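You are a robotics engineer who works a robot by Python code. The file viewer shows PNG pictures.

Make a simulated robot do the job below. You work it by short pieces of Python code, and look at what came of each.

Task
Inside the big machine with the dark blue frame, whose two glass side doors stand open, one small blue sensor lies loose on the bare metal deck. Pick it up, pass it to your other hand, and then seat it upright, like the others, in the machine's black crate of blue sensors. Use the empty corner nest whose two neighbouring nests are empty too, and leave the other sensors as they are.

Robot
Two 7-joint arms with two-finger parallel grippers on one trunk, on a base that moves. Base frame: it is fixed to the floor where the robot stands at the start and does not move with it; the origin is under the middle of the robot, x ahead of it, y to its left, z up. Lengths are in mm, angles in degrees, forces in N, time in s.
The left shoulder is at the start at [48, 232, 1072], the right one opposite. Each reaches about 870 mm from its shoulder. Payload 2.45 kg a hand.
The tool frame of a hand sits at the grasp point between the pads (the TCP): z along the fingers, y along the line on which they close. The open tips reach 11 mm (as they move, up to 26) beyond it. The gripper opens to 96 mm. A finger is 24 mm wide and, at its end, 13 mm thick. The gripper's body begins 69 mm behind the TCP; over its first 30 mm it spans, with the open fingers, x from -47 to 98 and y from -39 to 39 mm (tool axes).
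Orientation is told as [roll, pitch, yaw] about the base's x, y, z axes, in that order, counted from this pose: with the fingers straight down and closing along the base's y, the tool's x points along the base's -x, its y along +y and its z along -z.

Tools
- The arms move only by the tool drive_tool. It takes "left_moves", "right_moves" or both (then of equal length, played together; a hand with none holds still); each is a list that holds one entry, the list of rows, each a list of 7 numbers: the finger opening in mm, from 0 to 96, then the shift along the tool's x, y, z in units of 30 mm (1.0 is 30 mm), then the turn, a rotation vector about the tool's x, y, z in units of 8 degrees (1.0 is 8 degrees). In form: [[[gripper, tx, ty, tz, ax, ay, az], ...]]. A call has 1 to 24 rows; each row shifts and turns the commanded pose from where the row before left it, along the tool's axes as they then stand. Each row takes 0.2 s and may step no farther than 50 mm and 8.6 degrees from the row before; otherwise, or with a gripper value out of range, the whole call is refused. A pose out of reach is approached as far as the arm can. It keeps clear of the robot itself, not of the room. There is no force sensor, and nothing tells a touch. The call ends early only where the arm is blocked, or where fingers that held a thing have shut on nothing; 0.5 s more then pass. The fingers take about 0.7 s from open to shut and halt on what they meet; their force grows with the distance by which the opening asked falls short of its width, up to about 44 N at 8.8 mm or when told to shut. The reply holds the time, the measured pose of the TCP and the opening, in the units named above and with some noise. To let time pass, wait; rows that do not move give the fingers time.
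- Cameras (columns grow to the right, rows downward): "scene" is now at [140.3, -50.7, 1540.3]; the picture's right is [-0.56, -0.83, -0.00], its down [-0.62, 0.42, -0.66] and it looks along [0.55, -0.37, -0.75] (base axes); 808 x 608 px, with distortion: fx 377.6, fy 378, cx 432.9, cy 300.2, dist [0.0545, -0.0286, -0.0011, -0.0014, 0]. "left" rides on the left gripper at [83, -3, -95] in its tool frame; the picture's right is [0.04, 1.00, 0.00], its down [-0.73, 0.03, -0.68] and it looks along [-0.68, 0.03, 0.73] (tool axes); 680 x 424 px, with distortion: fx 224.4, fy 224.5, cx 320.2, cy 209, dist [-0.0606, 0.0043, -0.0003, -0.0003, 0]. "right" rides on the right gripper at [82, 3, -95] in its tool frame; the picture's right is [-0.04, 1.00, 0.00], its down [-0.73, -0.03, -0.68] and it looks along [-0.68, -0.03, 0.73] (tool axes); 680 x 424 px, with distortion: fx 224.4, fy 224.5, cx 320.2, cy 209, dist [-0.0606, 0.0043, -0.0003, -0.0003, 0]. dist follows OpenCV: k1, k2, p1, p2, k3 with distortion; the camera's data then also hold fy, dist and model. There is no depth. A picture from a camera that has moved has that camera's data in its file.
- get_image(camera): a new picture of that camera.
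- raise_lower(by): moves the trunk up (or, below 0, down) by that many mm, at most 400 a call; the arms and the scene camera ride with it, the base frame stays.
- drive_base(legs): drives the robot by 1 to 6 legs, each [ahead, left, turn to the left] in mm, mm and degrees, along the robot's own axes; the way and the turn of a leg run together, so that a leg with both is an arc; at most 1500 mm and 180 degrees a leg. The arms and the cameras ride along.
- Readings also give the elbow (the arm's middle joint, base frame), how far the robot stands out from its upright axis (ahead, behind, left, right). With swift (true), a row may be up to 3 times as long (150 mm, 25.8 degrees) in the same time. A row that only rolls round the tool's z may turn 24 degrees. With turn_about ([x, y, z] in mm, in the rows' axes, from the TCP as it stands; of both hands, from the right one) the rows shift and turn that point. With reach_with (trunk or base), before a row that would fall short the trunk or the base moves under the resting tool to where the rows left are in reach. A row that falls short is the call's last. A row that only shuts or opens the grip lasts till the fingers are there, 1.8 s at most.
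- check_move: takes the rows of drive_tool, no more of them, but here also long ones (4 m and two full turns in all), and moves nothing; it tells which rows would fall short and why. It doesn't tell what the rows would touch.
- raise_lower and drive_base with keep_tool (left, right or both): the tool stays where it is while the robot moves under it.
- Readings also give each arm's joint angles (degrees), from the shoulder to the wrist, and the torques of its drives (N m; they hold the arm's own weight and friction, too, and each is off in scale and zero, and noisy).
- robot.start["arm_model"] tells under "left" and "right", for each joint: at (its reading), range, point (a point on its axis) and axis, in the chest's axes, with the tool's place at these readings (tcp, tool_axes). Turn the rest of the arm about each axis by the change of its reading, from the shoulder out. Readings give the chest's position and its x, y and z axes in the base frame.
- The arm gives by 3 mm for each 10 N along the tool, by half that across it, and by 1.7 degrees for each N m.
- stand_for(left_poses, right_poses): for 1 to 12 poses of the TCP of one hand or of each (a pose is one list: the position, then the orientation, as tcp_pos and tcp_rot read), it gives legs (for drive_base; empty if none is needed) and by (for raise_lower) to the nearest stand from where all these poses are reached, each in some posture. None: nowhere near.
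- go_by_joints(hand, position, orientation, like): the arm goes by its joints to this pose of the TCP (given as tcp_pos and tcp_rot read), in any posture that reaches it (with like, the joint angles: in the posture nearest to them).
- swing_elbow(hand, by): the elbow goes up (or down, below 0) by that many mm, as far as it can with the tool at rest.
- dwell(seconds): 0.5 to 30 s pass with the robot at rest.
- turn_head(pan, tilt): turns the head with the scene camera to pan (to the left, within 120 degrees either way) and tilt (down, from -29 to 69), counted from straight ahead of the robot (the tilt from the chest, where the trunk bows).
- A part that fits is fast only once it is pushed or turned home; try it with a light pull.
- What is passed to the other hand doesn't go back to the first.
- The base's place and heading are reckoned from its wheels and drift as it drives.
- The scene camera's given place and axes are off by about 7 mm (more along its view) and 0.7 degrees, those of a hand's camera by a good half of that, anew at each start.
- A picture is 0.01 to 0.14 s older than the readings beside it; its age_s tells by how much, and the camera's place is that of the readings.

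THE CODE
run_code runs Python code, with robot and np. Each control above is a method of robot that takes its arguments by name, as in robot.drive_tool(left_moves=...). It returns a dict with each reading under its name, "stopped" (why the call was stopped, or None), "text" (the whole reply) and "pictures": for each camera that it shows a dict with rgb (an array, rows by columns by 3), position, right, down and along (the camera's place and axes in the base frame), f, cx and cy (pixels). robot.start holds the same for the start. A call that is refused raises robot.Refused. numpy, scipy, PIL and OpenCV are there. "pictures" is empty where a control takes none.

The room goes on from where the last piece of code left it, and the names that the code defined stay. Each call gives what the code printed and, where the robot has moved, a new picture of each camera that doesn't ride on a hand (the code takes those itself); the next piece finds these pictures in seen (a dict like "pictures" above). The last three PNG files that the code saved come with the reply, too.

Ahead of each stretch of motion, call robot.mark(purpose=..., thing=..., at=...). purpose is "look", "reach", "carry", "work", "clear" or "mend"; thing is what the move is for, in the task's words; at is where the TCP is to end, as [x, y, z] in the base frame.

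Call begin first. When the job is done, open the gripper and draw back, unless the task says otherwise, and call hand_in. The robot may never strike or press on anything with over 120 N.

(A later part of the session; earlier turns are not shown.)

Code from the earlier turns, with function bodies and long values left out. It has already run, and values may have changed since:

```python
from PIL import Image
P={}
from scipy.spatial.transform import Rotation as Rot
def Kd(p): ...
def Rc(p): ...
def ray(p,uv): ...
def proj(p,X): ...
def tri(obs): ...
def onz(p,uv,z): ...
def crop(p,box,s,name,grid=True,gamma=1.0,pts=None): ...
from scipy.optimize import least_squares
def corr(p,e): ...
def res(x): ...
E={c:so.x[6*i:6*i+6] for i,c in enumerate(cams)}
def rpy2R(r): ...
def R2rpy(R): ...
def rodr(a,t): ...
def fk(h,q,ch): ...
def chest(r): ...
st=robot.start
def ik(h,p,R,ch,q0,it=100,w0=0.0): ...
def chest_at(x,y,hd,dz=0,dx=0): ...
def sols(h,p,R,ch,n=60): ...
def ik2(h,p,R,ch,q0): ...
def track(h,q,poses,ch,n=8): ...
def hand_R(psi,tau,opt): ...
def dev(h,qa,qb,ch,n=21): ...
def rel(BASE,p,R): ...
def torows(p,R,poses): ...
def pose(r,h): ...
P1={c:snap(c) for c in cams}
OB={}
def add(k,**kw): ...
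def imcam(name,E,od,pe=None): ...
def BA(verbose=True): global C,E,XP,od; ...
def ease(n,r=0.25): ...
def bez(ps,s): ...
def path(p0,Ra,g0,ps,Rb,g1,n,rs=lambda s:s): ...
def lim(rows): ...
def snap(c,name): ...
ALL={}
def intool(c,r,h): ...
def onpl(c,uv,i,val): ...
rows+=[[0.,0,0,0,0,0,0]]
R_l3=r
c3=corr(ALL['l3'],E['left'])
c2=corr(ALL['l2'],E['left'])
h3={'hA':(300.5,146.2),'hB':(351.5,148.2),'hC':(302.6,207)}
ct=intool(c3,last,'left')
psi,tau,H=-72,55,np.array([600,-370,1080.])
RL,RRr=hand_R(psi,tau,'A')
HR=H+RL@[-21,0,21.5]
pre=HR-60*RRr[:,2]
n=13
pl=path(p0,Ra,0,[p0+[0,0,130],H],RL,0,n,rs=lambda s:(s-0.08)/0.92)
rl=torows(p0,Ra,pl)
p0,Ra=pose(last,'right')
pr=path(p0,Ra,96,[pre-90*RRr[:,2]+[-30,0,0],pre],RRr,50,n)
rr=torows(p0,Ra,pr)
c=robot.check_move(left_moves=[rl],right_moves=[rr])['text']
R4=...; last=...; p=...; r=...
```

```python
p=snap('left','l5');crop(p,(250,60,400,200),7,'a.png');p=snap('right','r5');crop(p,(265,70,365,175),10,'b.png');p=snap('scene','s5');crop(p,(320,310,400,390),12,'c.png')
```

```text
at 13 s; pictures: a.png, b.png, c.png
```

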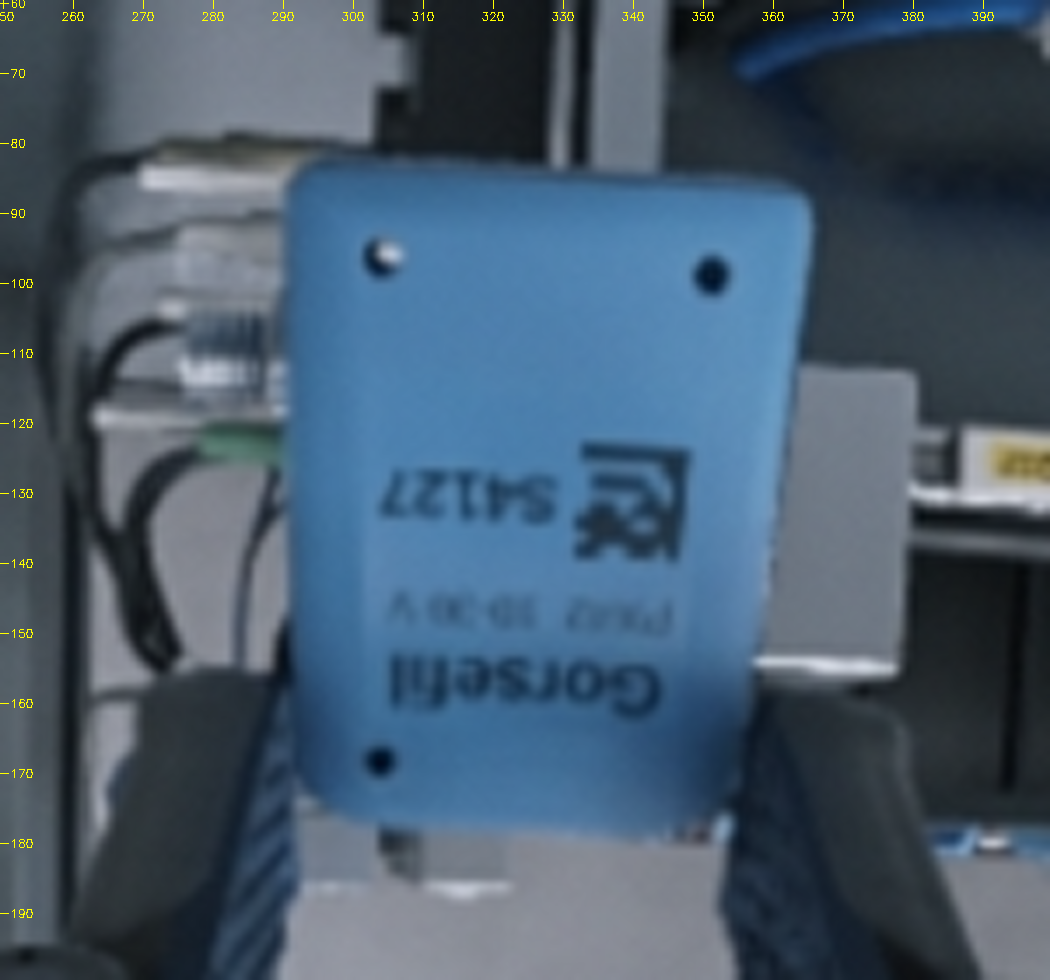

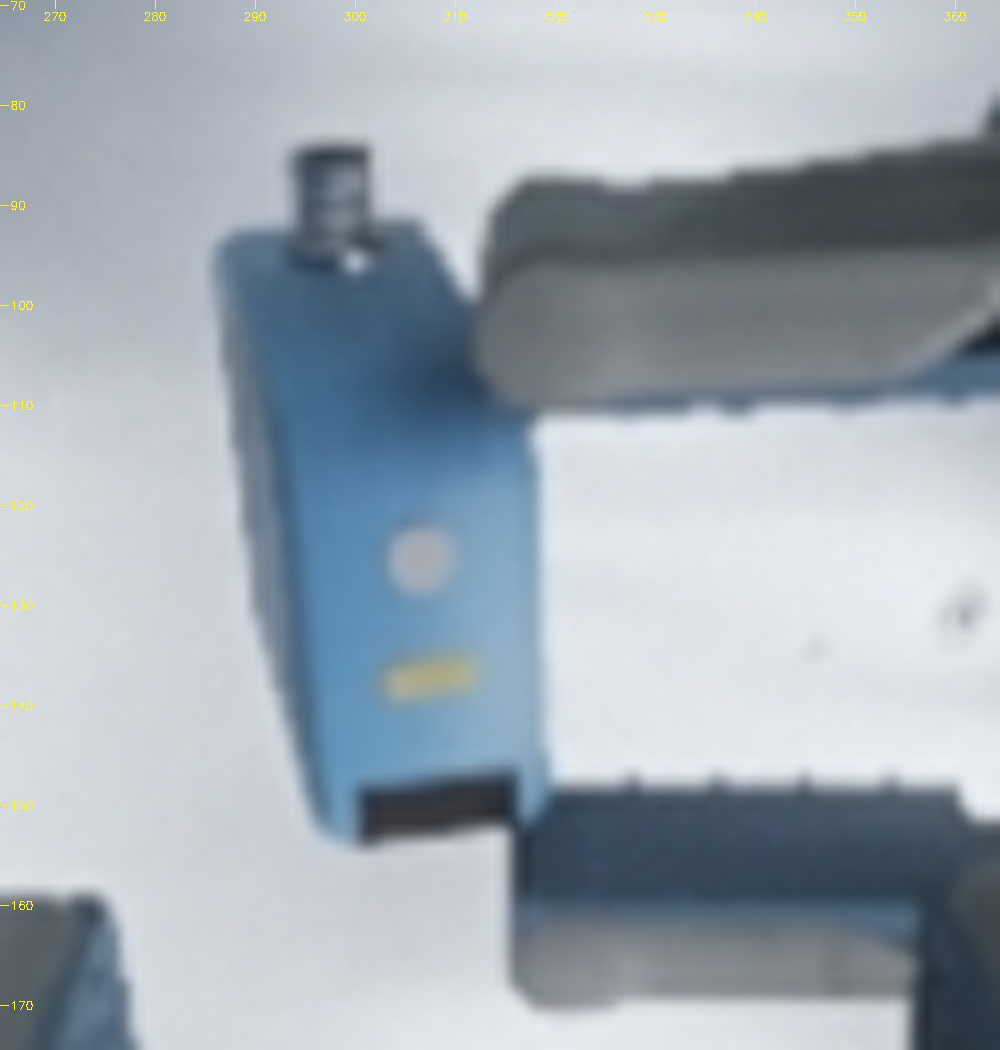

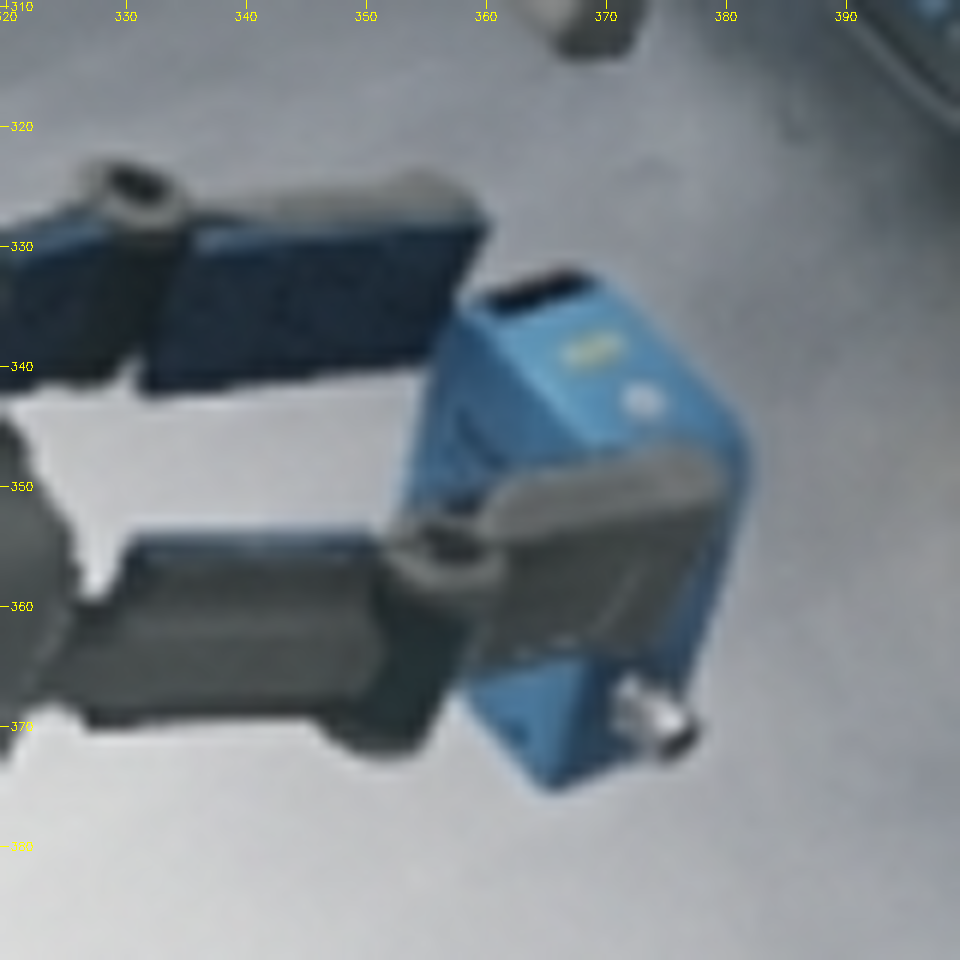

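```python
def nomcam(h):
    cs=[intool(corr(p,E[h]),r,h) for p,r in ([(P['left'],st),(ALL['l3'],R_l3),(ALL['l4'],R4)] if h=='left' else [(P['right'],st),(ALL['r4'],R4)])]
    print([c['position'].round(1) for c in cs])
    q=dict(cs[0])
    for k in('position','right','down','along'):q[k]=np.mean([c[k] for c in cs],axis=0)
    return q
ctL,ctR=nomcam('left'),nomcam('right')
f3=np.array([(300.5,146.2),(351.5,148.2),(302.6,207),(331,169.8),(347.8,170.4),(345.8,184)])
f5=np.array([(304.3,96.2),(351.2,98.8),(303.9,168.2),(332.5,122.8),(348.3,124),(346.5,139.7)])
for zt in (10,12,14):
    M=np.array([onpl(ctL,uv,2,zt) for uv in f3]);cen=np.array([onpl(ctL,(323,214.2),2,zt)[0],0,zt+10])
    def T(x,M):return Rot.from_rotvec(np.radians(x[3:])).apply(M-cen)+cen+x[:3]
    s=least_squares(lambda x:np.r_[(proj(ctL,T(x,M))-f5).ravel()/.3,x[1]/.5,x[3]/1,x[5]/1],np.zeros(6))
    print(zt,cen,'top centre now',(cen+s.x[:3]).round(1),s.x.round(1),np.abs(s.fun).max().round(1))
cr=intool(corr(ALL['r5'],E['right']),R4,'left');cs=intool(corr(ALL['s5'],E['scene']),R4,'left')
print('knob',tri([(cr,(306.6,125.5)),(cs,(373.2,343))]),'yel',tri([(cr,(307.5,137.3)),(cs,(368.8,338.6))]),'plug',tri([(cr,(297.6,84.5)),(cs,(375.5,370.3)),(ctL,(275.5,109.5))]))
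print('knob r',onpl(cr,(306.6,125.5),1,-6),onpl(cr,(307.5,137.3),1,4),'plug r',onpl(cr,(297.6,84.5),1,-32))
print('left pad corners by right cam',[onpl(cr,uv,1,21.1) for uv in [(315.7,160),(315.7,148.3),(360.5,148.5)]])
pl_,Rl_=pose(R4,'left');pr_,Rr_=pose(R4,'right');print('right tcp in left',Rl_.T@(pr_-pl_));print((Rl_.T@Rr_).round(3))
print('right pad by left cam',[onpl(ctL,uv,2,(Rl_.T@(pr_-pl_))[2]+25) for uv in [(306.3,216.8),(332.3,217.8),(306,246.3),(329.5,247)]])
```

```text
[array([ 82. ,  -3.7, -95.3]), array([ 83.4,  -5.9, -95.2]), array([ 83.5,  -4.8, -96.4])]
[array([ 82.5,   1.6, -97.1]), array([ 84.9,   2.3, -95. ])]
10 [-19.5   0.   20. ] top centre now [-4.  -0.1 35.9] [ 15.5  -0.1  15.9   0.  -12.9   0.6] 0.8
12 [-21.4   0.   22. ] top centre now [-5.5 -0.1 38.4] [ 15.9  -0.1  16.4  -0.  -12.8   0.6] 0.8
14 [-23.4   0.   24. ] top centre now [-7.1 -0.1 40.5] [ 16.3  -0.1  16.5  -0.1 -12.8   0.6] 0.8
knob (array([ -4.3, -10.6,  32.2]), [0.6, 0.6]) yel (array([-3.9,  0.1, 32.1]), [0.9, 0.9]) plug (array([ 35.2, -30.9,  41. ]), [1.9, 1.5, 0.9])
knob r [ 8.4 -6.  33.4] [ 6.4  4.  33.3] plug r [ 38.7 -32.   41. ]
left pad corners by right cam [array([-4.2, 21.1, 26.6]), array([17.9, 21.1, 27. ]), array([ 14.8,  21.1, -16.4])]
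right tcp in left [-87.66394451   0.5337878   21.25412673]
[[-0.     0.007  1.   ]
 [-1.    -0.001 -0.   ]
 [ 0.001 -1.     0.007]]
right pad by left cam [array([-58.6, -11.9,  46.3]), array([-58.7,  11.4,  46.3]), array([-101.2,  -12.2,   46.3]), array([-101.1,   11.9,   46.3])]
at 13 s; pictures: none, as the robot has not moved
```

```python
def avg(*ps): return dict(ps[0],rgb=np.mean([p['rgb'].astype(float) for p in ps],axis=0).astype(np.uint8))
crop(avg(ALL['r4'],ALL['r5']),(245,150,390,245),10,'a.png',gamma=.7)
crop(avg(P['right'],P1['right']),(190,160,445,265),6,'b.png',gamma=.7)
crop(avg(ALL['l4'],ALL['l5']),(260,145,390,255),10,'c.png',gamma=.7)
```

```text
at 13 s; pictures: a.png, b.png, c.png
```

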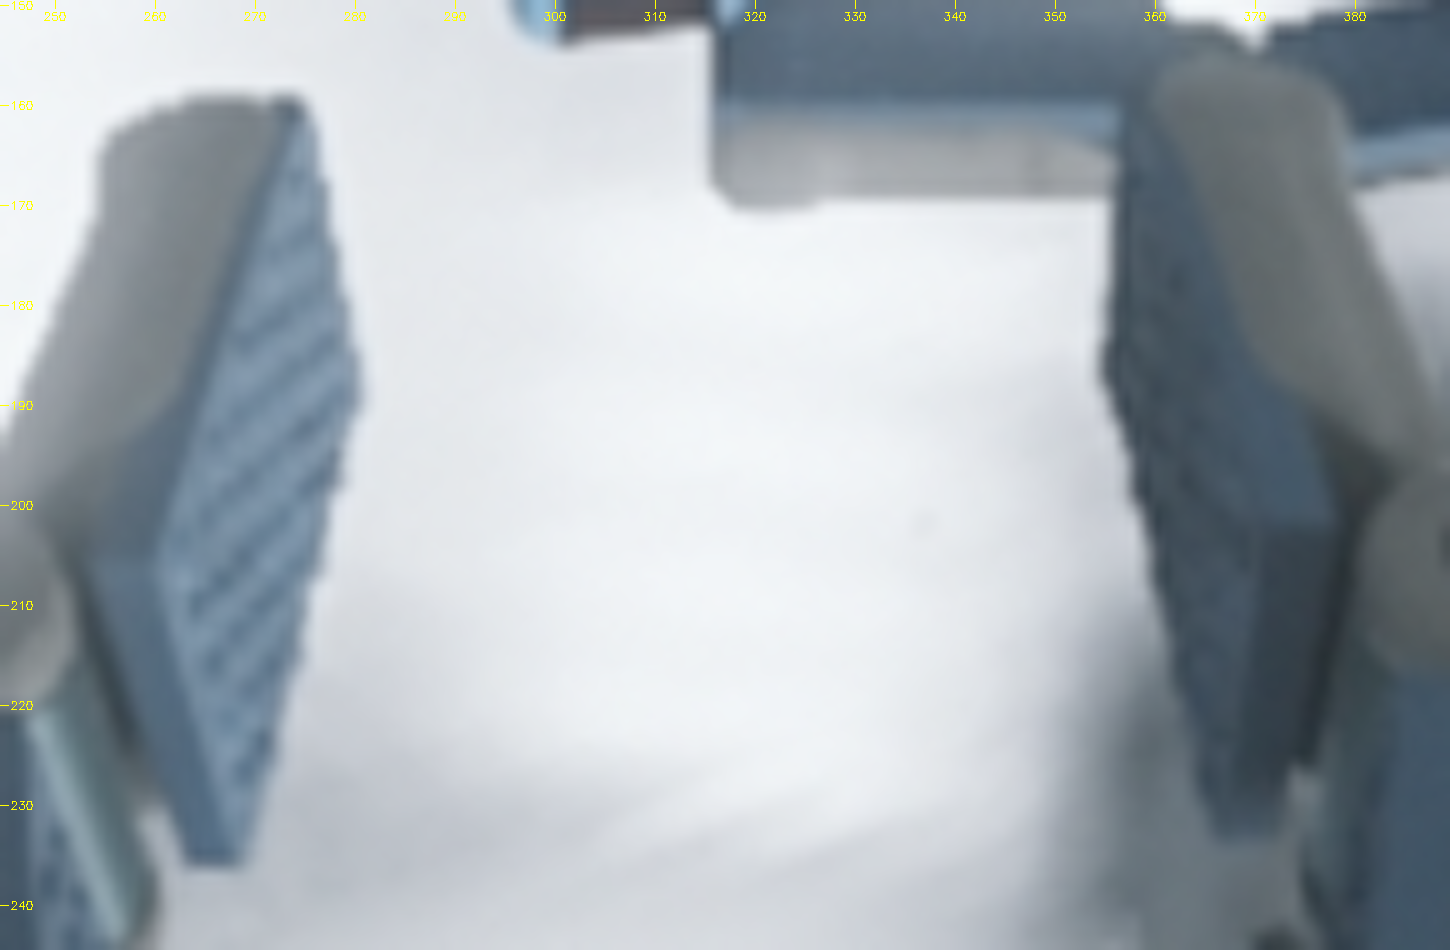

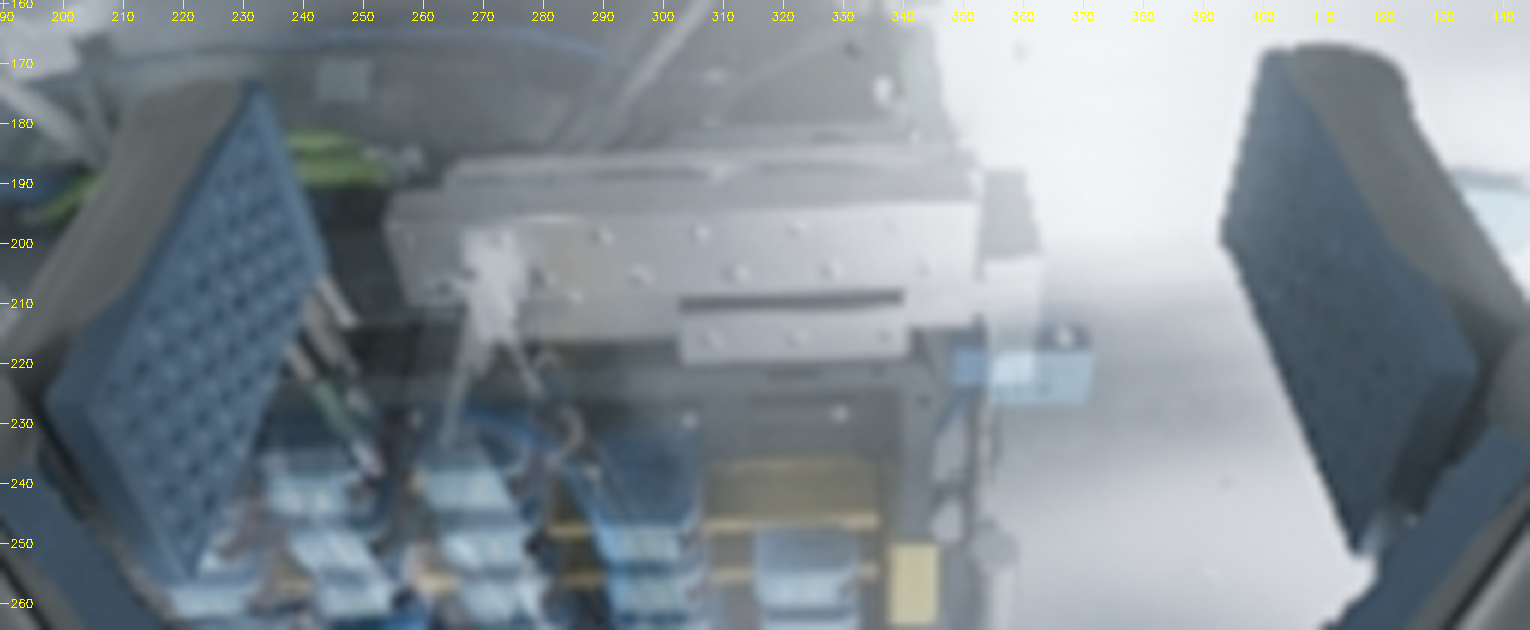

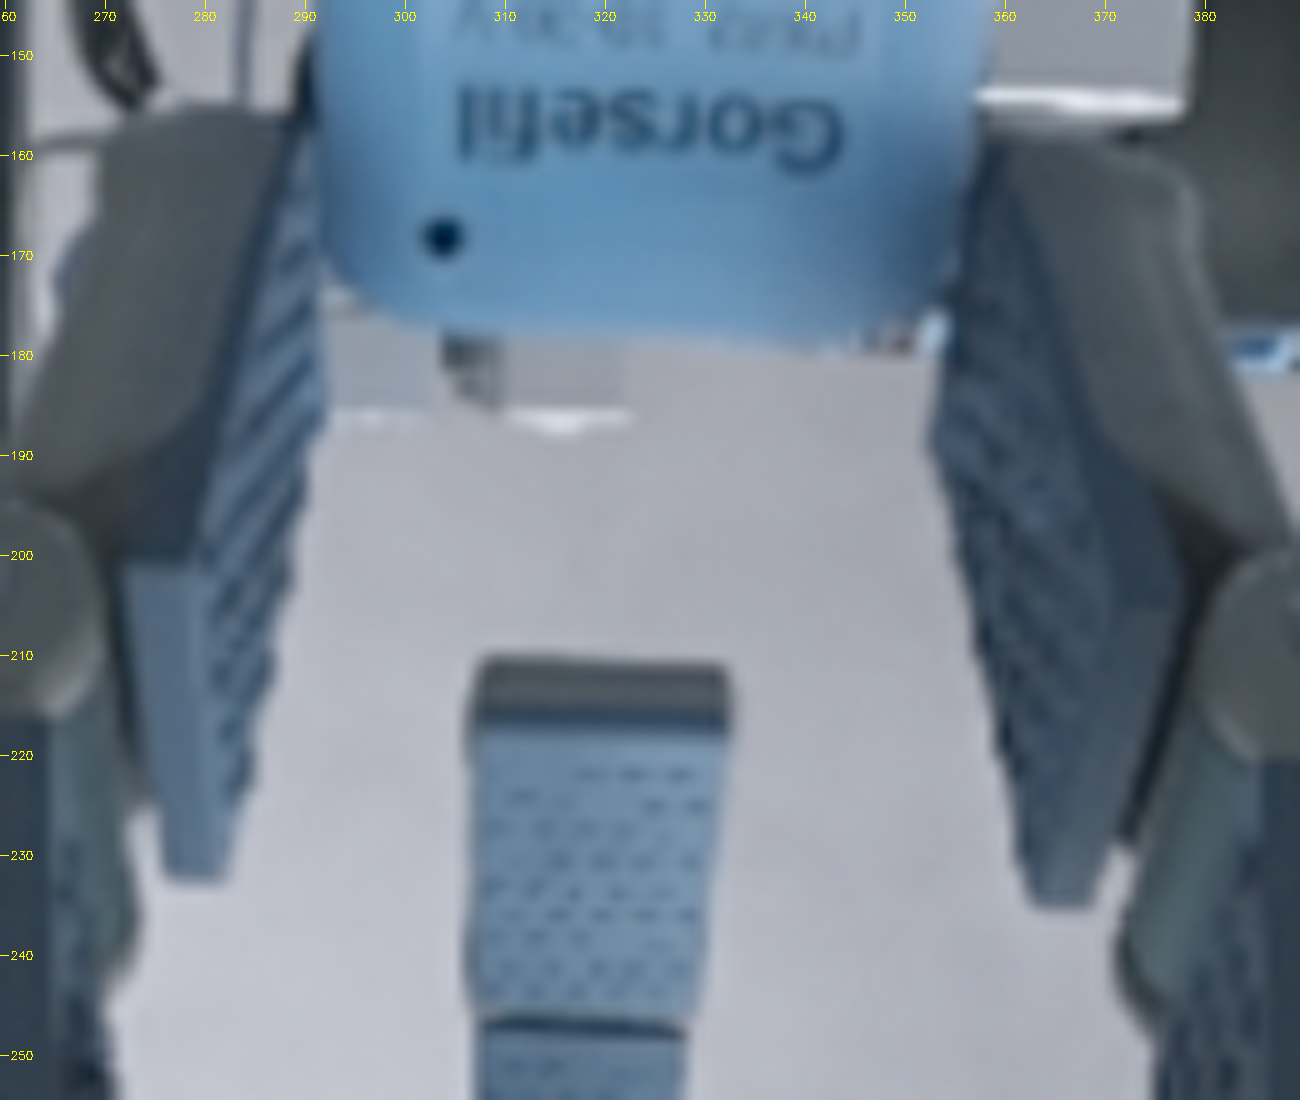

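```python
PAD=[ # cam, hand, gap, side, xs, tip, uv
('right','right',50,-1,1,1,(275.2,159.3)),('right','right',50,-1,-1,1,(280.8,189)),('right','right',50,-1,1,0,(260.4,205.7)),('right','right',50,-1,-1,0,(268.7,236.2)),
('right','right',50,1,-1,1,(354.5,186.3)),('right','right',50,1,1,0,(369.7,202)),('right','right',50,1,-1,0,(365.7,233.4)),
('right','right',96,-1,1,1,(233,173.3)),('right','right',96,-1,-1,1,(244.3,204.3)),('right','right',96,-1,1,0,(204,226.7)),
('right','right',96,1,1,1,(400,167.7)),('right','right',96,1,-1,1,(392.7,199.2)),('right','right',96,1,1,0,(428,219.3)),('right','right',96,1,-1,0,(414.8,251.8)),
('left','left',42.2,-1,1,1,(290.7,155.6)),('left','left',42.2,-1,-1,1,(292.2,186)),('left','left',42.2,-1,1,0,(279.2,201)),('left','left',42.2,-1,-1,0,(282.2,232.8)),
('left','left',42.2,1,1,1,(357.7,158.2)),('left','left',42.2,1,-1,1,(352,188.8)),('left','left',42.2,1,1,0,(370.8,205)),('left','left',42.2,1,-1,0,(362.6,235.4)),
('left','left',70.2,-1,1,1,(265.3,159.3)),('left','left',70.2,-1,-1,1,(269.7,190.3)),('left','left',70.2,-1,1,0,(245.5,206.3)),('left','left',70.2,-1,-1,0,(253.5,238)),
('left','left',70.2,1,1,1,(381.8,164.3)),('left','left',70.2,1,-1,1,(374,194.3)),('left','left',70.2,1,1,0,(403,211.3)),('left','left',70.2,1,-1,0,(391,243.3)),
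('left','right',50,-1,1,1,(306.2,217.4)),('left','right',50,-1,-1,1,(332.3,218.4)),('left','right',50,-1,1,0,(306.2,245.7)),('left','right',50,-1,-1,0,(329.3,246.7)),
('right','left',42.2,1,-1,1,(315.6,159.8)),('right','left',42.2,1,1,1,(315.6,148.3)),('right','left',42.2,1,1,0,(360.5,148.5))]
def rawcam(h):
    cs=[intool(p,r,h) for p,r in ([(P['left'],st),(ALL['l3'],R_l3),(ALL['l4'],R4)] if h=='left' else [(P['right'],st),(ALL['r4'],R4)])]
    q=dict(cs[0])
    for k in('position','right','down','along'):q[k]=np.mean([c[k] for c in cs],axis=0)
    return q
RAW={h:rawcam(h) for h in('left','right')}
tRL=Rl_.T@(pr_-pl_);RRL=Rl_.T@Rr_
gaps=[42.2,50,70.2,96]
def unp(x): return {'left':corr(RAW['left'],x[:6]),'right':corr(RAW['right'],x[6:12])},tRL+x[12:15],RRL@Rot.from_rotvec(np.radians(x[15:18])).as_matrix()
def resp(x):
    cc,t,R=unp(x);w,Lp,dl=x[18:21];zt=dict(zip(gaps,x[21:25]));r=[]
    for cam,h,g,sd,xs,tip,uv in PAD:
        X=np.array([xs*w,sd*(g/2+dl),zt[g]-(0 if tip else Lp)])
        if cam!=h: X=R@X+t if cam=='left' else R.T@(X-t)
        r+=list((proj(cc[cam],X)[0]-uv)/.35)
    return np.r_[r,(x[:6]-E['left'])/[2.5,2.5,3,.25,.25,.25],(x[6:12]-E['right'])/[2.5,2.5,3,.25,.25,.25],x[12:18]/[2,2,2,.25,.25,.25],(x[24]-11)/.5,(x[21]-25.5)/.7]
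s=least_squares(resp,np.r_[np.zeros(18),12,45,.5,25.7,25,21.5,11]);print(s.x.round(2),np.abs(s.fun).max(),np.sqrt(np.diag(np.linalg.inv(s.jac.T@s.jac))).round(2),sep='\n')
CT,t_,R_=unp(s.x);xpad=s.x
print(CT['left']['position'],CT['right']['position'],t_)
def xf(c,R,t):
    q=dict(c);q['position']=R@c['position']+t
    for k in('right','down','along'):q[k]=R@c[k]
    return q
cr=xf(CT['right'],R_,t_);ctL=CT['left']
for zt in (6,8,10,12):
    M=np.array([onpl(ctL,uv,2,zt) for uv in f3]);cen=np.array([onpl(ctL,(323,214.2),2,zt)[0],0,zt])
    s=least_squares(lambda x:np.r_[(proj(ctL,T(x,M))-f5).ravel()/.3,x[1]/.5,x[3]/1,x[5]/1],np.zeros(6))
    e=T(s.x,cen+np.array([[0,-10,0],[0,10,0]]))
    print(zt,'width',onpl(ctL,(358.5,185),2,zt)[1],onpl(ctL,(289.2,185),2,zt)[1],'len',onpl(ctL,(326,135.2),2,zt)[0]-cen[0],'top edge',(cen+s.x[:3]).round(1),s.x.round(1),'in right cam',proj(cr,e).round(1).tolist())
print('plug',tri([(cr,(297.6,84.5)),(ctL,(275.5,109.5))]))
for xx in(-4,0,4):print([onpl(cr,uv,0,xx) for uv in [(306.6,125.5),(307.5,137.3),(318.7,130),(294.5,130)]])
```

```text
[-1.32  4.41 -0.6   0.61  0.16 -0.36  2.59  4.69 -1.06  0.62  0.31  0.2  -0.53 -0.22  2.21 -0.46 -0.28 -0.29 11.46 42.73  0.52 25.42 24.45 20.48 11.07]
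5.356602391842671
[0.3  0.56 0.79 0.14 0.13 0.08 0.32 0.47 0.6  0.14 0.14 0.07 0.76 0.27 0.73 0.2  0.18 0.22 0.07 0.22 0.13 0.64 0.5  0.66 0.48]
[ 80.08329073  -5.43065898 -97.96169427] [ 80.47882614   4.63853934 -98.60887575] [-88.19046454   0.31451754  23.46621385]
6 width 19.8 -19.8 len 52.7 top edge [-0.6 -0.1 20.8] [ 17.9  -0.1  14.8  -0.  -14.3   0.6] in right cam [[319.7, 120.7], [320.5, 143.1]]
8 width 20.2 -20.1 len 53.699999999999996 top edge [-2.1 -0.1 23.1] [ 18.3  -0.1  15.1   0.  -13.9   0.7] in right cam [[316.9, 121.4], [317.9, 143.9]]
10 width 20.7 -20.3 len 54.7 top edge [-3.8 -0.1 25.5] [ 18.5  -0.1  15.5   0.  -14.2   0.6] in right cam [[313.9, 122.3], [315.1, 144.9]]
12 width 21.2 -20.6 len 55.7 top edge [-5.2 -0.1 27.8] [ 18.9  -0.1  15.8  -0.  -13.8   0.6] in right cam [[311.1, 123.1], [312.5, 145.7]]
plug (array([ 34.2, -30.4,  39.7]), [0.2, 0.2])
[array([-4. , -7.8, 31.7]), array([-4. ,  2.6, 31.7]), array([-4. , -3.6, 21.9]), array([-4. , -4.3, 42.1])]
[array([ 0. , -6.2, 32. ]), array([ 0. ,  4.4, 32. ]), array([ 0. , -1.9, 21.9]), array([ 0. , -2.7, 42.6])]
[array([ 4. , -4.6, 32.3]), array([ 4. ,  6.2, 32.2]), array([ 4. , -0.2, 22. ]), array([ 4. , -1. , 43.1])]
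at 13 s; pictures: none, as the robot has not moved
```

```python
Ry=Rot.from_euler('y',-14,degrees=True).as_matrix()
Rg=Ry@np.array([[0,0,1],[-1,0,0],[0,-1,0.]]);top=np.array([-3.5,0,31.5]);d=Rg[:,2]
pg=top-1.5*d
ps=path(t_,R_,50,[pg-50*d,pg-25*d,pg],Rg,50,7,rs=lambda s:s/0.5)
rows=torows(t_,R_,ps)+[[0.,0,0,0,0,0,0]]
print(lim(rows),[(Rg.T@(p+25*R[:,2]-top)).round(1) for p,R,g in ps])
c=robot.check_move(right_moves=[rows])['text'];print(c)
if 'every row' in c:
    robot.mark(purpose='reach',thing='small blue sensor (take it from the left hand)',at=(pl_+Rl_@pg).round().tolist())
    r=robot.drive_tool(right_moves=[rows[:-1]]);last=r;print(r['text']);R6=r
    p=snap('left','l6');crop(p,(220,60,430,290),5,'a.png');p=snap('right','r6');crop(p,(220,70,430,280),5,'b.png')
```

```text
(np.float64(16.2), np.float64(4.8)) [array([ -0.3,  -4.9, -52.5]), array([ -0.2,  -2.3, -36.6]), array([ -0.1,  -1.5, -21.9]), array([-0. , -0.9, -8.2]), array([-0. , -0.2,  5. ]), array([-0. , -0. , 17.9]), array([ 0. ,  0. , 23.5])]
every row is in reach
time: 14.8
left_tcp_pos: [598.0, -367.8, 1076.7]
left_tcp_rot: [-0.2, -54.9, -72.0]
left_finger_gap: 42.2
left_joint angles: [123.9, 24.6, -99.9, 104.5, 122.4, -31.2, -11.3]
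left_joint torques: [17.13, 1.88, 9.2, -4.96, 0.02, 1.29, -0.07]
left_elbow: [388.3, 75.0, 1210.2]
right_tcp_pos: [606.7, -393.6, 1064.5]
right_tcp_rot: [21.2, 0.4, 17.7]
right_finger_gap: 49.9
right_joint angles: [-35.1, 138.1, 57.6, 100.9, -40.4, 73.4, -141.8]
right_joint torques: [15.87, 3.33, 7.95, -3.83, 0.36, -0.3, -0.02]
right_elbow: [438.6, -720.8, 1256.8]
right joints allow a turn about the tool's z of: [320.0, -40.0]
trunk travel left (down, up): [-242.0, 325.0]
robot x, y, heading: [112.0, -330.8, 10.4]
stands out: [537.0, 300.0, 410.0, 524.0]
chest position: [147.5, -328.9, 1073.8]
chest axes: [[0.9732, 0.1825, -0.1401], [-0.1841, 0.9829, 0.0011], [0.1379, 0.0247, 0.9901]]
head pan, tilt: [-34.0, 48.2]
at 15 s; pictures: scene, a.png, b.png
```

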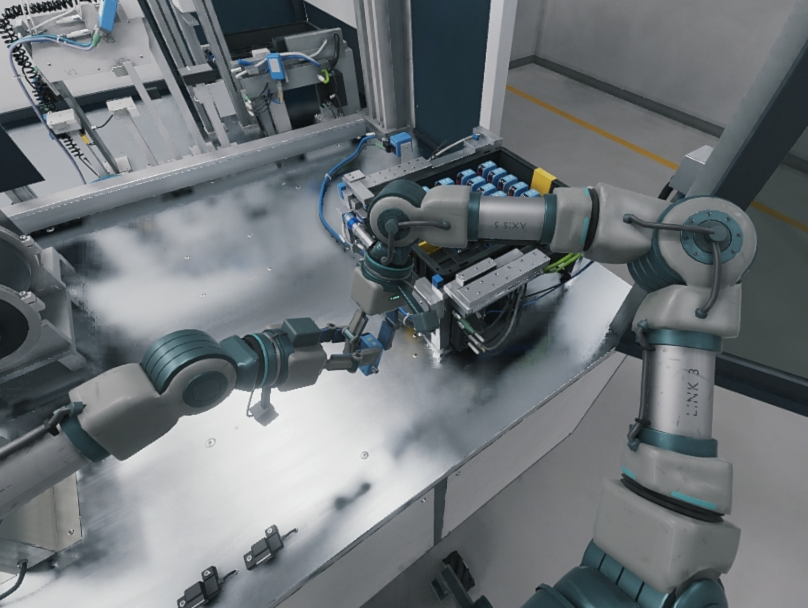

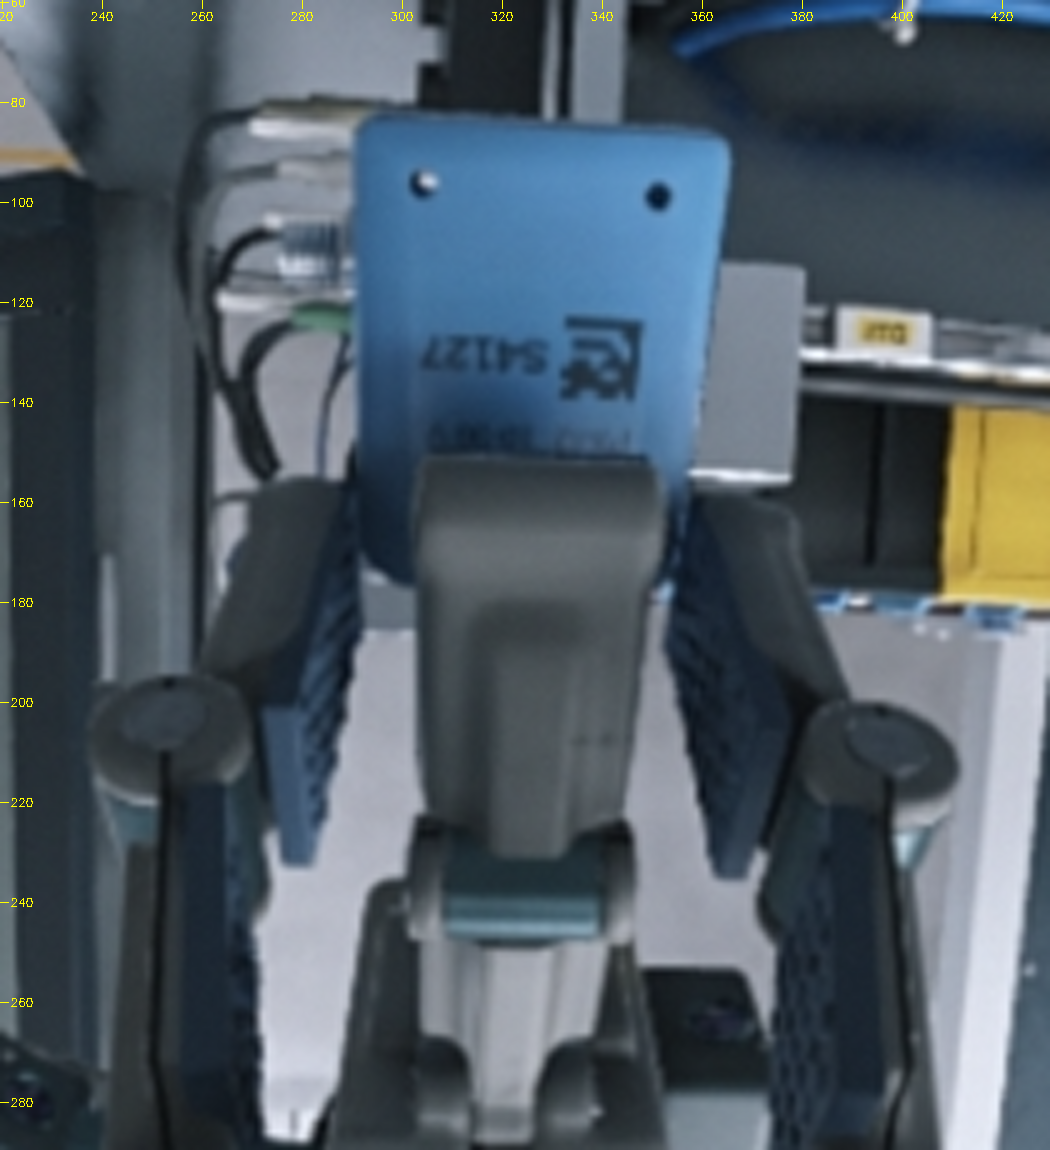

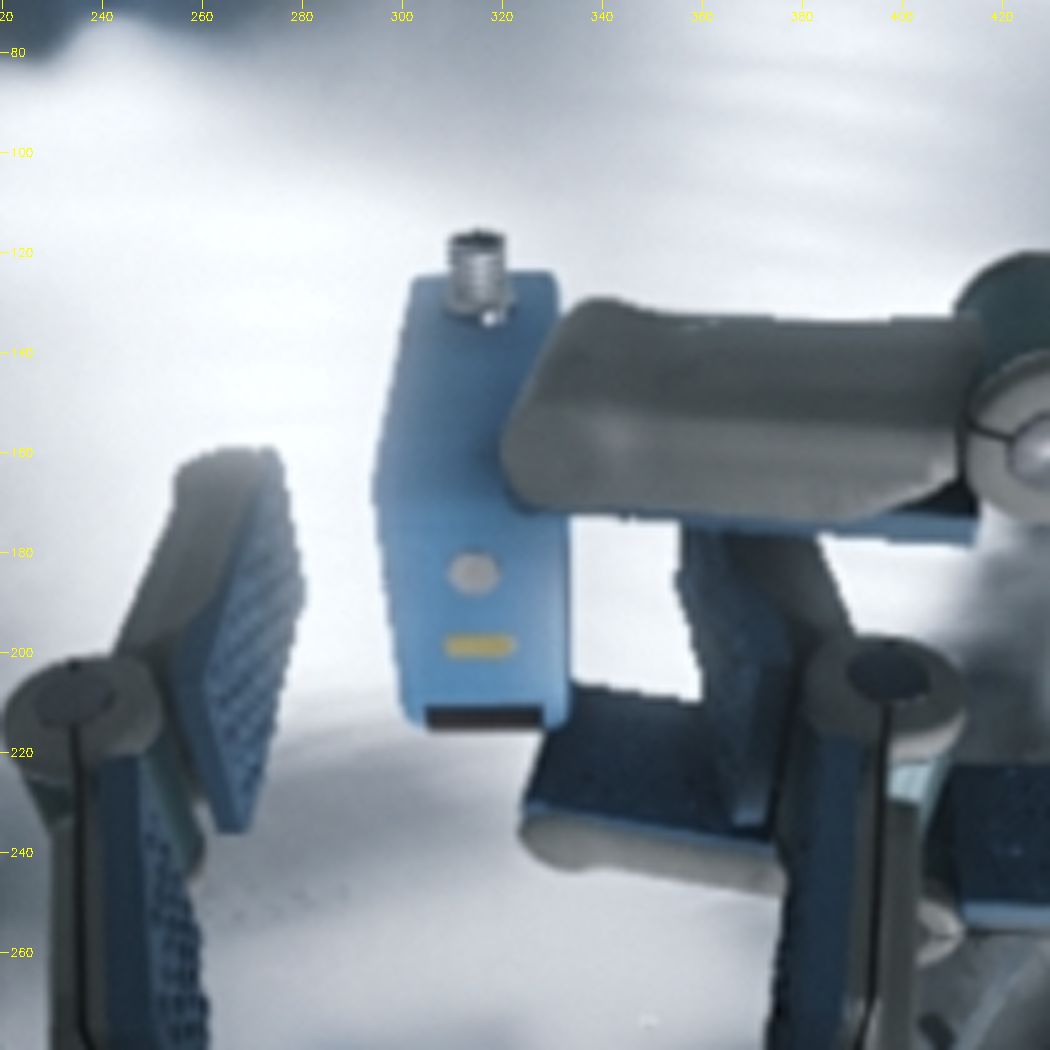

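```python
def wcam(r,h):
    p,R=pose(r,h);return xf(CT[h],R,p)
c5=intool(wcam(R4,'right'),R6,'right');c6=CT['right']
print(tri([(c5,(306.6,125.5)),(c6,(314.5,184.2))]),tri([(c5,(307.5,137.3)),(c6,(315.6,198.7))]),tri([(c5,(297.6,84.5)),(c6,(315,117.3))]))
for zz in(0,2,4,6):print(zz,[onpl(c6,uv,2,zz) for uv in [(314.5,184.2),(315.6,198.7),(296.6,190),(333.5,190),(316.5,210.7)]])
print([onpl(c6,uv,0,21) for uv in[(302,125),(331,124)]])
cl=intool(wcam(R6,'left'),R6,'right')
print([onpl(cl,uv,1,9) for uv in [(304.3,96.2),(351.2,98.8),(303.9,168.2),(323,178.5),(328,84.5)]],tri([(cl,(275.5,109.5)),(c6,(315,117.3))]))
```

```text
(array([ 9.3, -0.6,  0.2]), [0.0, 0.0]) (array([-1. , -0.6,  0.3]), [0.0, 0.0]) (array([32.1,  0.3, 37. ]), [0.2, 0.2])
0 [array([ 9.3, -0.6,  0. ]), array([-0.8, -0.5,  0. ]), array([  5.9, -10.7,   0. ]), array([5. , 9.6, 0. ]), array([-10.1,  -0.5,   0. ])]
2 [array([ 7.9, -0.7,  2. ]), array([-2.4, -0.6,  2. ]), array([  4.4, -11. ,   2. ]), array([3.5, 9.7, 2. ]), array([-11.9,  -0.6,   2. ])]
4 [array([ 6.5, -0.8,  4. ]), array([-4.1, -0.8,  4. ]), array([  2.8, -11.3,   4. ]), array([1.9, 9.8, 4. ]), array([-13.8,  -0.7,   4. ])]
6 [array([ 5. , -0.9,  6. ]), array([-5.7, -0.9,  6. ]), array([  1.3, -11.6,   6. ]), array([0.4, 9.9, 6. ]), array([-15.6,  -0.8,   6. ])]
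[array([21. , -9.3, 53.7]), array([21. , 10.6, 53.4])]
[array([12.9,  9. , 49.4]), array([-12.7,   9. ,  49.2]), array([12.7,  9. ,  8.5]), array([0.5, 9. , 2.2]), array([ 0.4,  9. , 55.7])] (array([30.4,  0.3, 41.3]), [0.0, 0.0])
at 15 s; pictures: none, as the robot has not moved
```

```python
r=robot.drive_tool(right_moves=[[[34.,0,-0.3/30,6/30,0,0,0],[0.,0,0,0,0,0,0]]]);last=r;print(r['text']);R7=r
p=snap('left','l7');crop(p,(220,60,430,290),4,'a.png');p=snap('right','r7');crop(p,(220,70,430,280),5,'b.png')
```

```text
time: 15.5
left_tcp_pos: [598.0, -367.6, 1076.8]
left_tcp_rot: [-0.1, -55.0, -72.0]
left_finger_gap: 42.2
left_joint angles: [123.9, 24.7, -99.9, 104.5, 122.4, -31.1, -11.4]
left_joint torques: [16.6, 1.13, 9.47, -5.37, 0.08, 1.26, -0.07]
left_elbow: [388.3, 75.0, 1210.2]
right_tcp_pos: [604.6, -391.6, 1056.9]
right_tcp_rot: [20.8, 0.6, 17.6]
right_finger_gap: 22.4
right_joint angles: [-35.4, 138.6, 57.3, 101.4, -40.9, 72.7, -141.4]
right_joint torques: [16.52, 4.26, 8.15, -3.56, 0.41, -0.48, 0.08]
right_elbow: [439.4, -721.1, 1261.0]
right joints allow a turn about the tool's z of: [320.0, -40.0]
trunk travel left (down, up): [-242.0, 325.0]
robot x, y, heading: [112.0, -330.8, 10.4]
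stands out: [537.0, 300.0, 411.0, 522.0]
chest position: [147.5, -329.1, 1073.8]
chest axes: [[0.9732, 0.1824, -0.1401], [-0.1841, 0.9829, 0.0013], [0.138, 0.0246, 0.9901]]
head pan, tilt: [-34.0, 48.2]
at 16 s; pictures: scene, a.png, b.png
```

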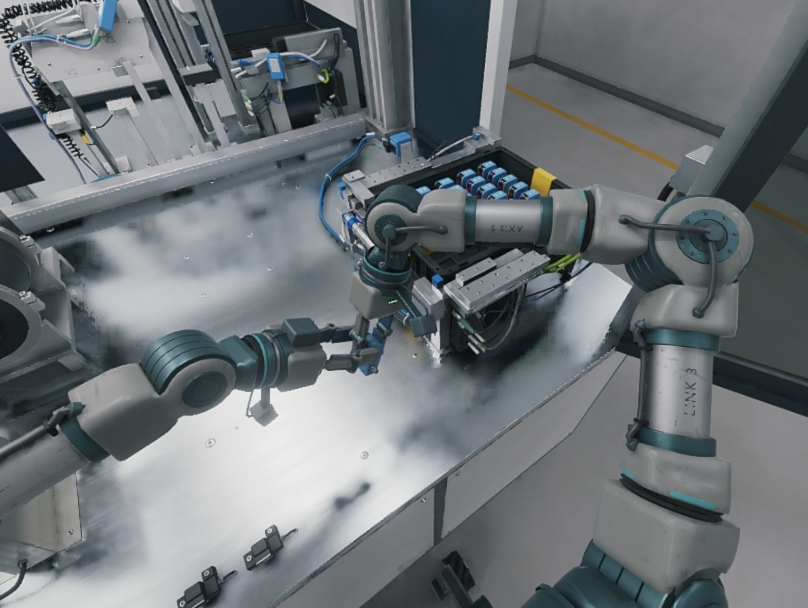

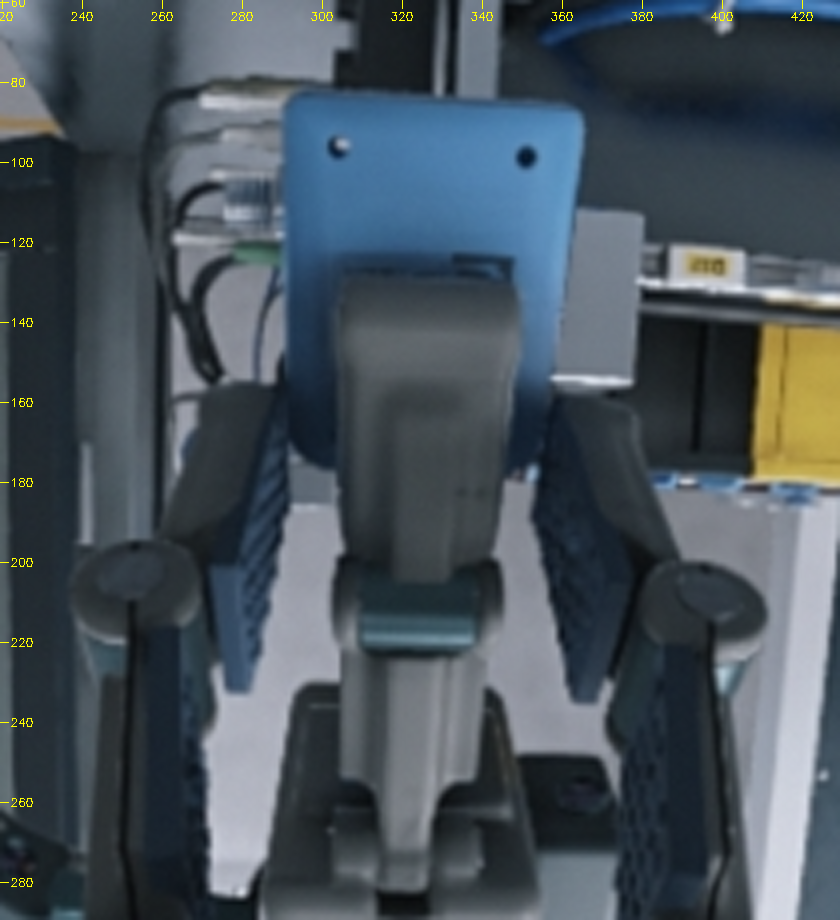

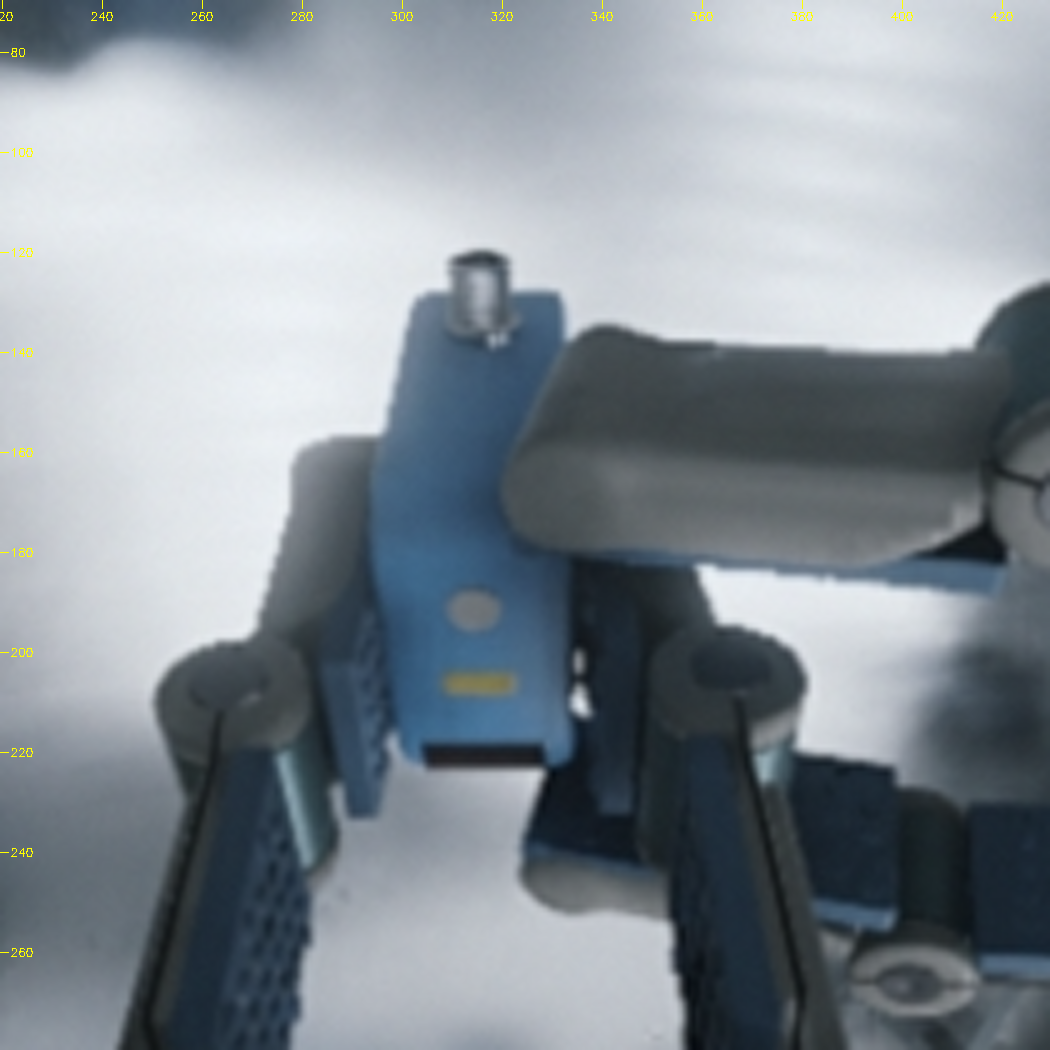

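```python
p=snap('right','r8');crop(p,(260,110,380,250),8,'a.png',gamma=.7);crop(ALL['r7'],(260,110,380,250),8,'b.png',gamma=.7);print(p['age_s'],ALL['r7']['age_s'])
p=snap('left','l8')
```

```text
0.046 0.046
at 16 s; pictures: a.png, b.png
```

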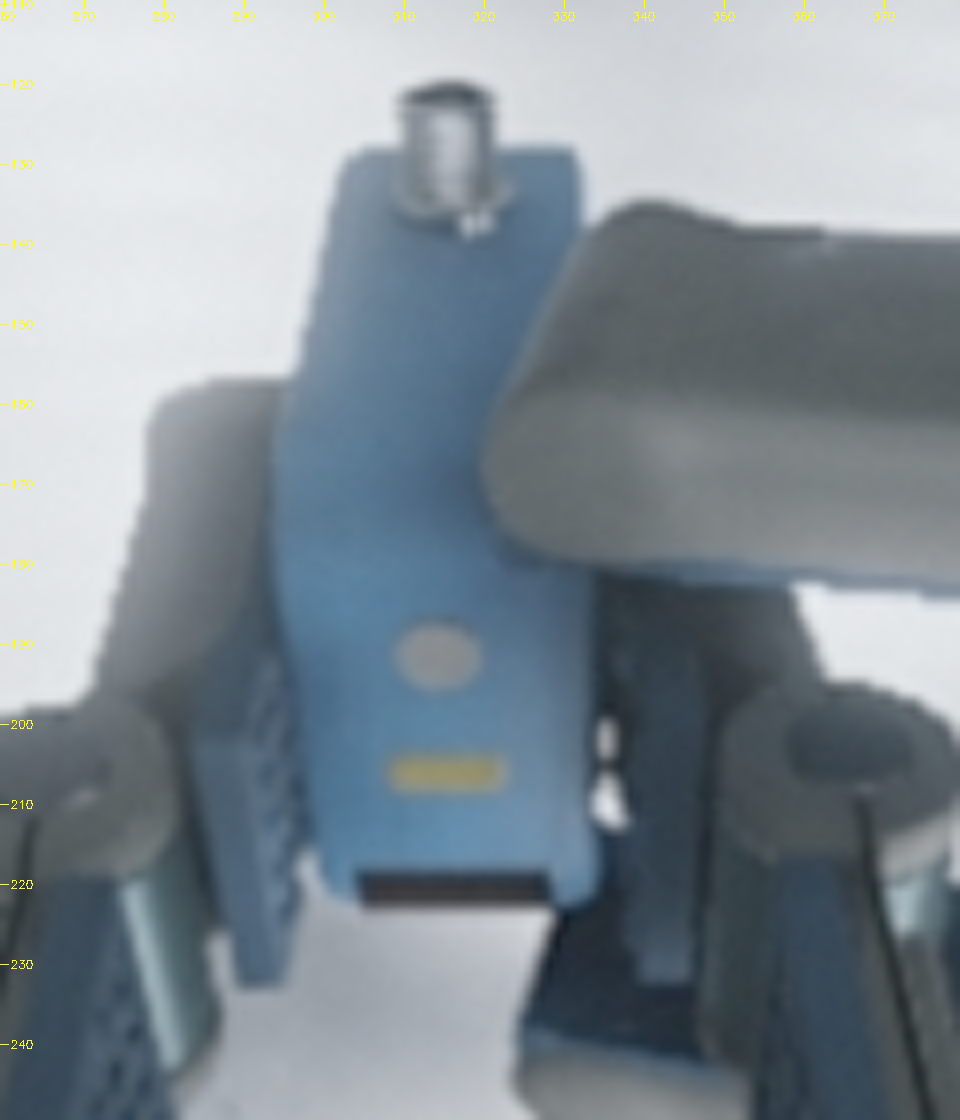

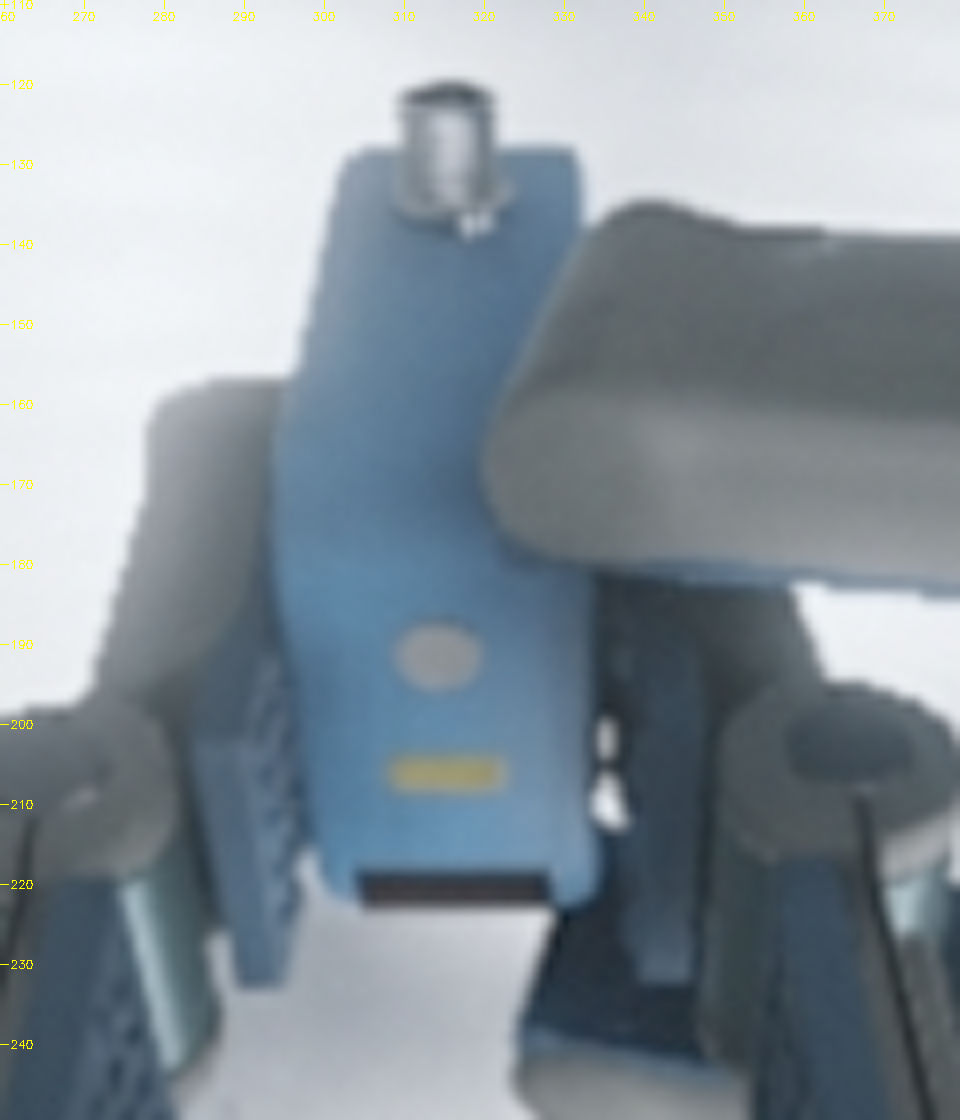

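```python
r=robot.dwell(seconds=0.5);last=r;R9=r;print(r['text'])
p=snap('right','r9');crop(p,(260,110,380,250),8,'a.png',gamma=.7);p=snap('left','l9');crop(p,(220,60,430,290),4,'b.png')
```

```text
time: 16.0
left_tcp_pos: [598.2, -367.5, 1076.6]
left_tcp_rot: [-0.1, -55.0, -72.1]
left_finger_gap: 42.2
left_joint angles: [123.8, 24.7, -99.8, 104.5, 122.4, -31.2, -11.5]
left_joint torques: [16.61, 1.12, 8.92, -5.5, -0.03, 1.27, -0.04]
left_elbow: [388.0, 71.5, 1209.4]
right_tcp_pos: [604.7, -391.5, 1056.7]
right_tcp_rot: [20.8, 0.6, 17.6]
right_finger_gap: 22.2
right_joint angles: [-35.4, 138.6, 57.3, 101.4, -40.9, 72.6, -141.4]
right_joint torques: [16.13, 4.42, 8.53, -3.8, 0.71, -0.41, 0.02]
right_elbow: [437.6, -718.7, 1259.5]
trunk travel left (down, up): [-242.0, 325.0]
robot x, y, heading: [112.0, -330.8, 10.4]
stands out: [537.0, 300.0, 411.0, 522.0]
chest position: [147.5, -329.0, 1073.8]
chest axes: [[0.9732, 0.1824, -0.14], [-0.1841, 0.9829, 0.0012], [0.1379, 0.0247, 0.9901]]
head pan, tilt: [-34.0, 48.2]
at 16 s; pictures: scene, a.png, b.png
```

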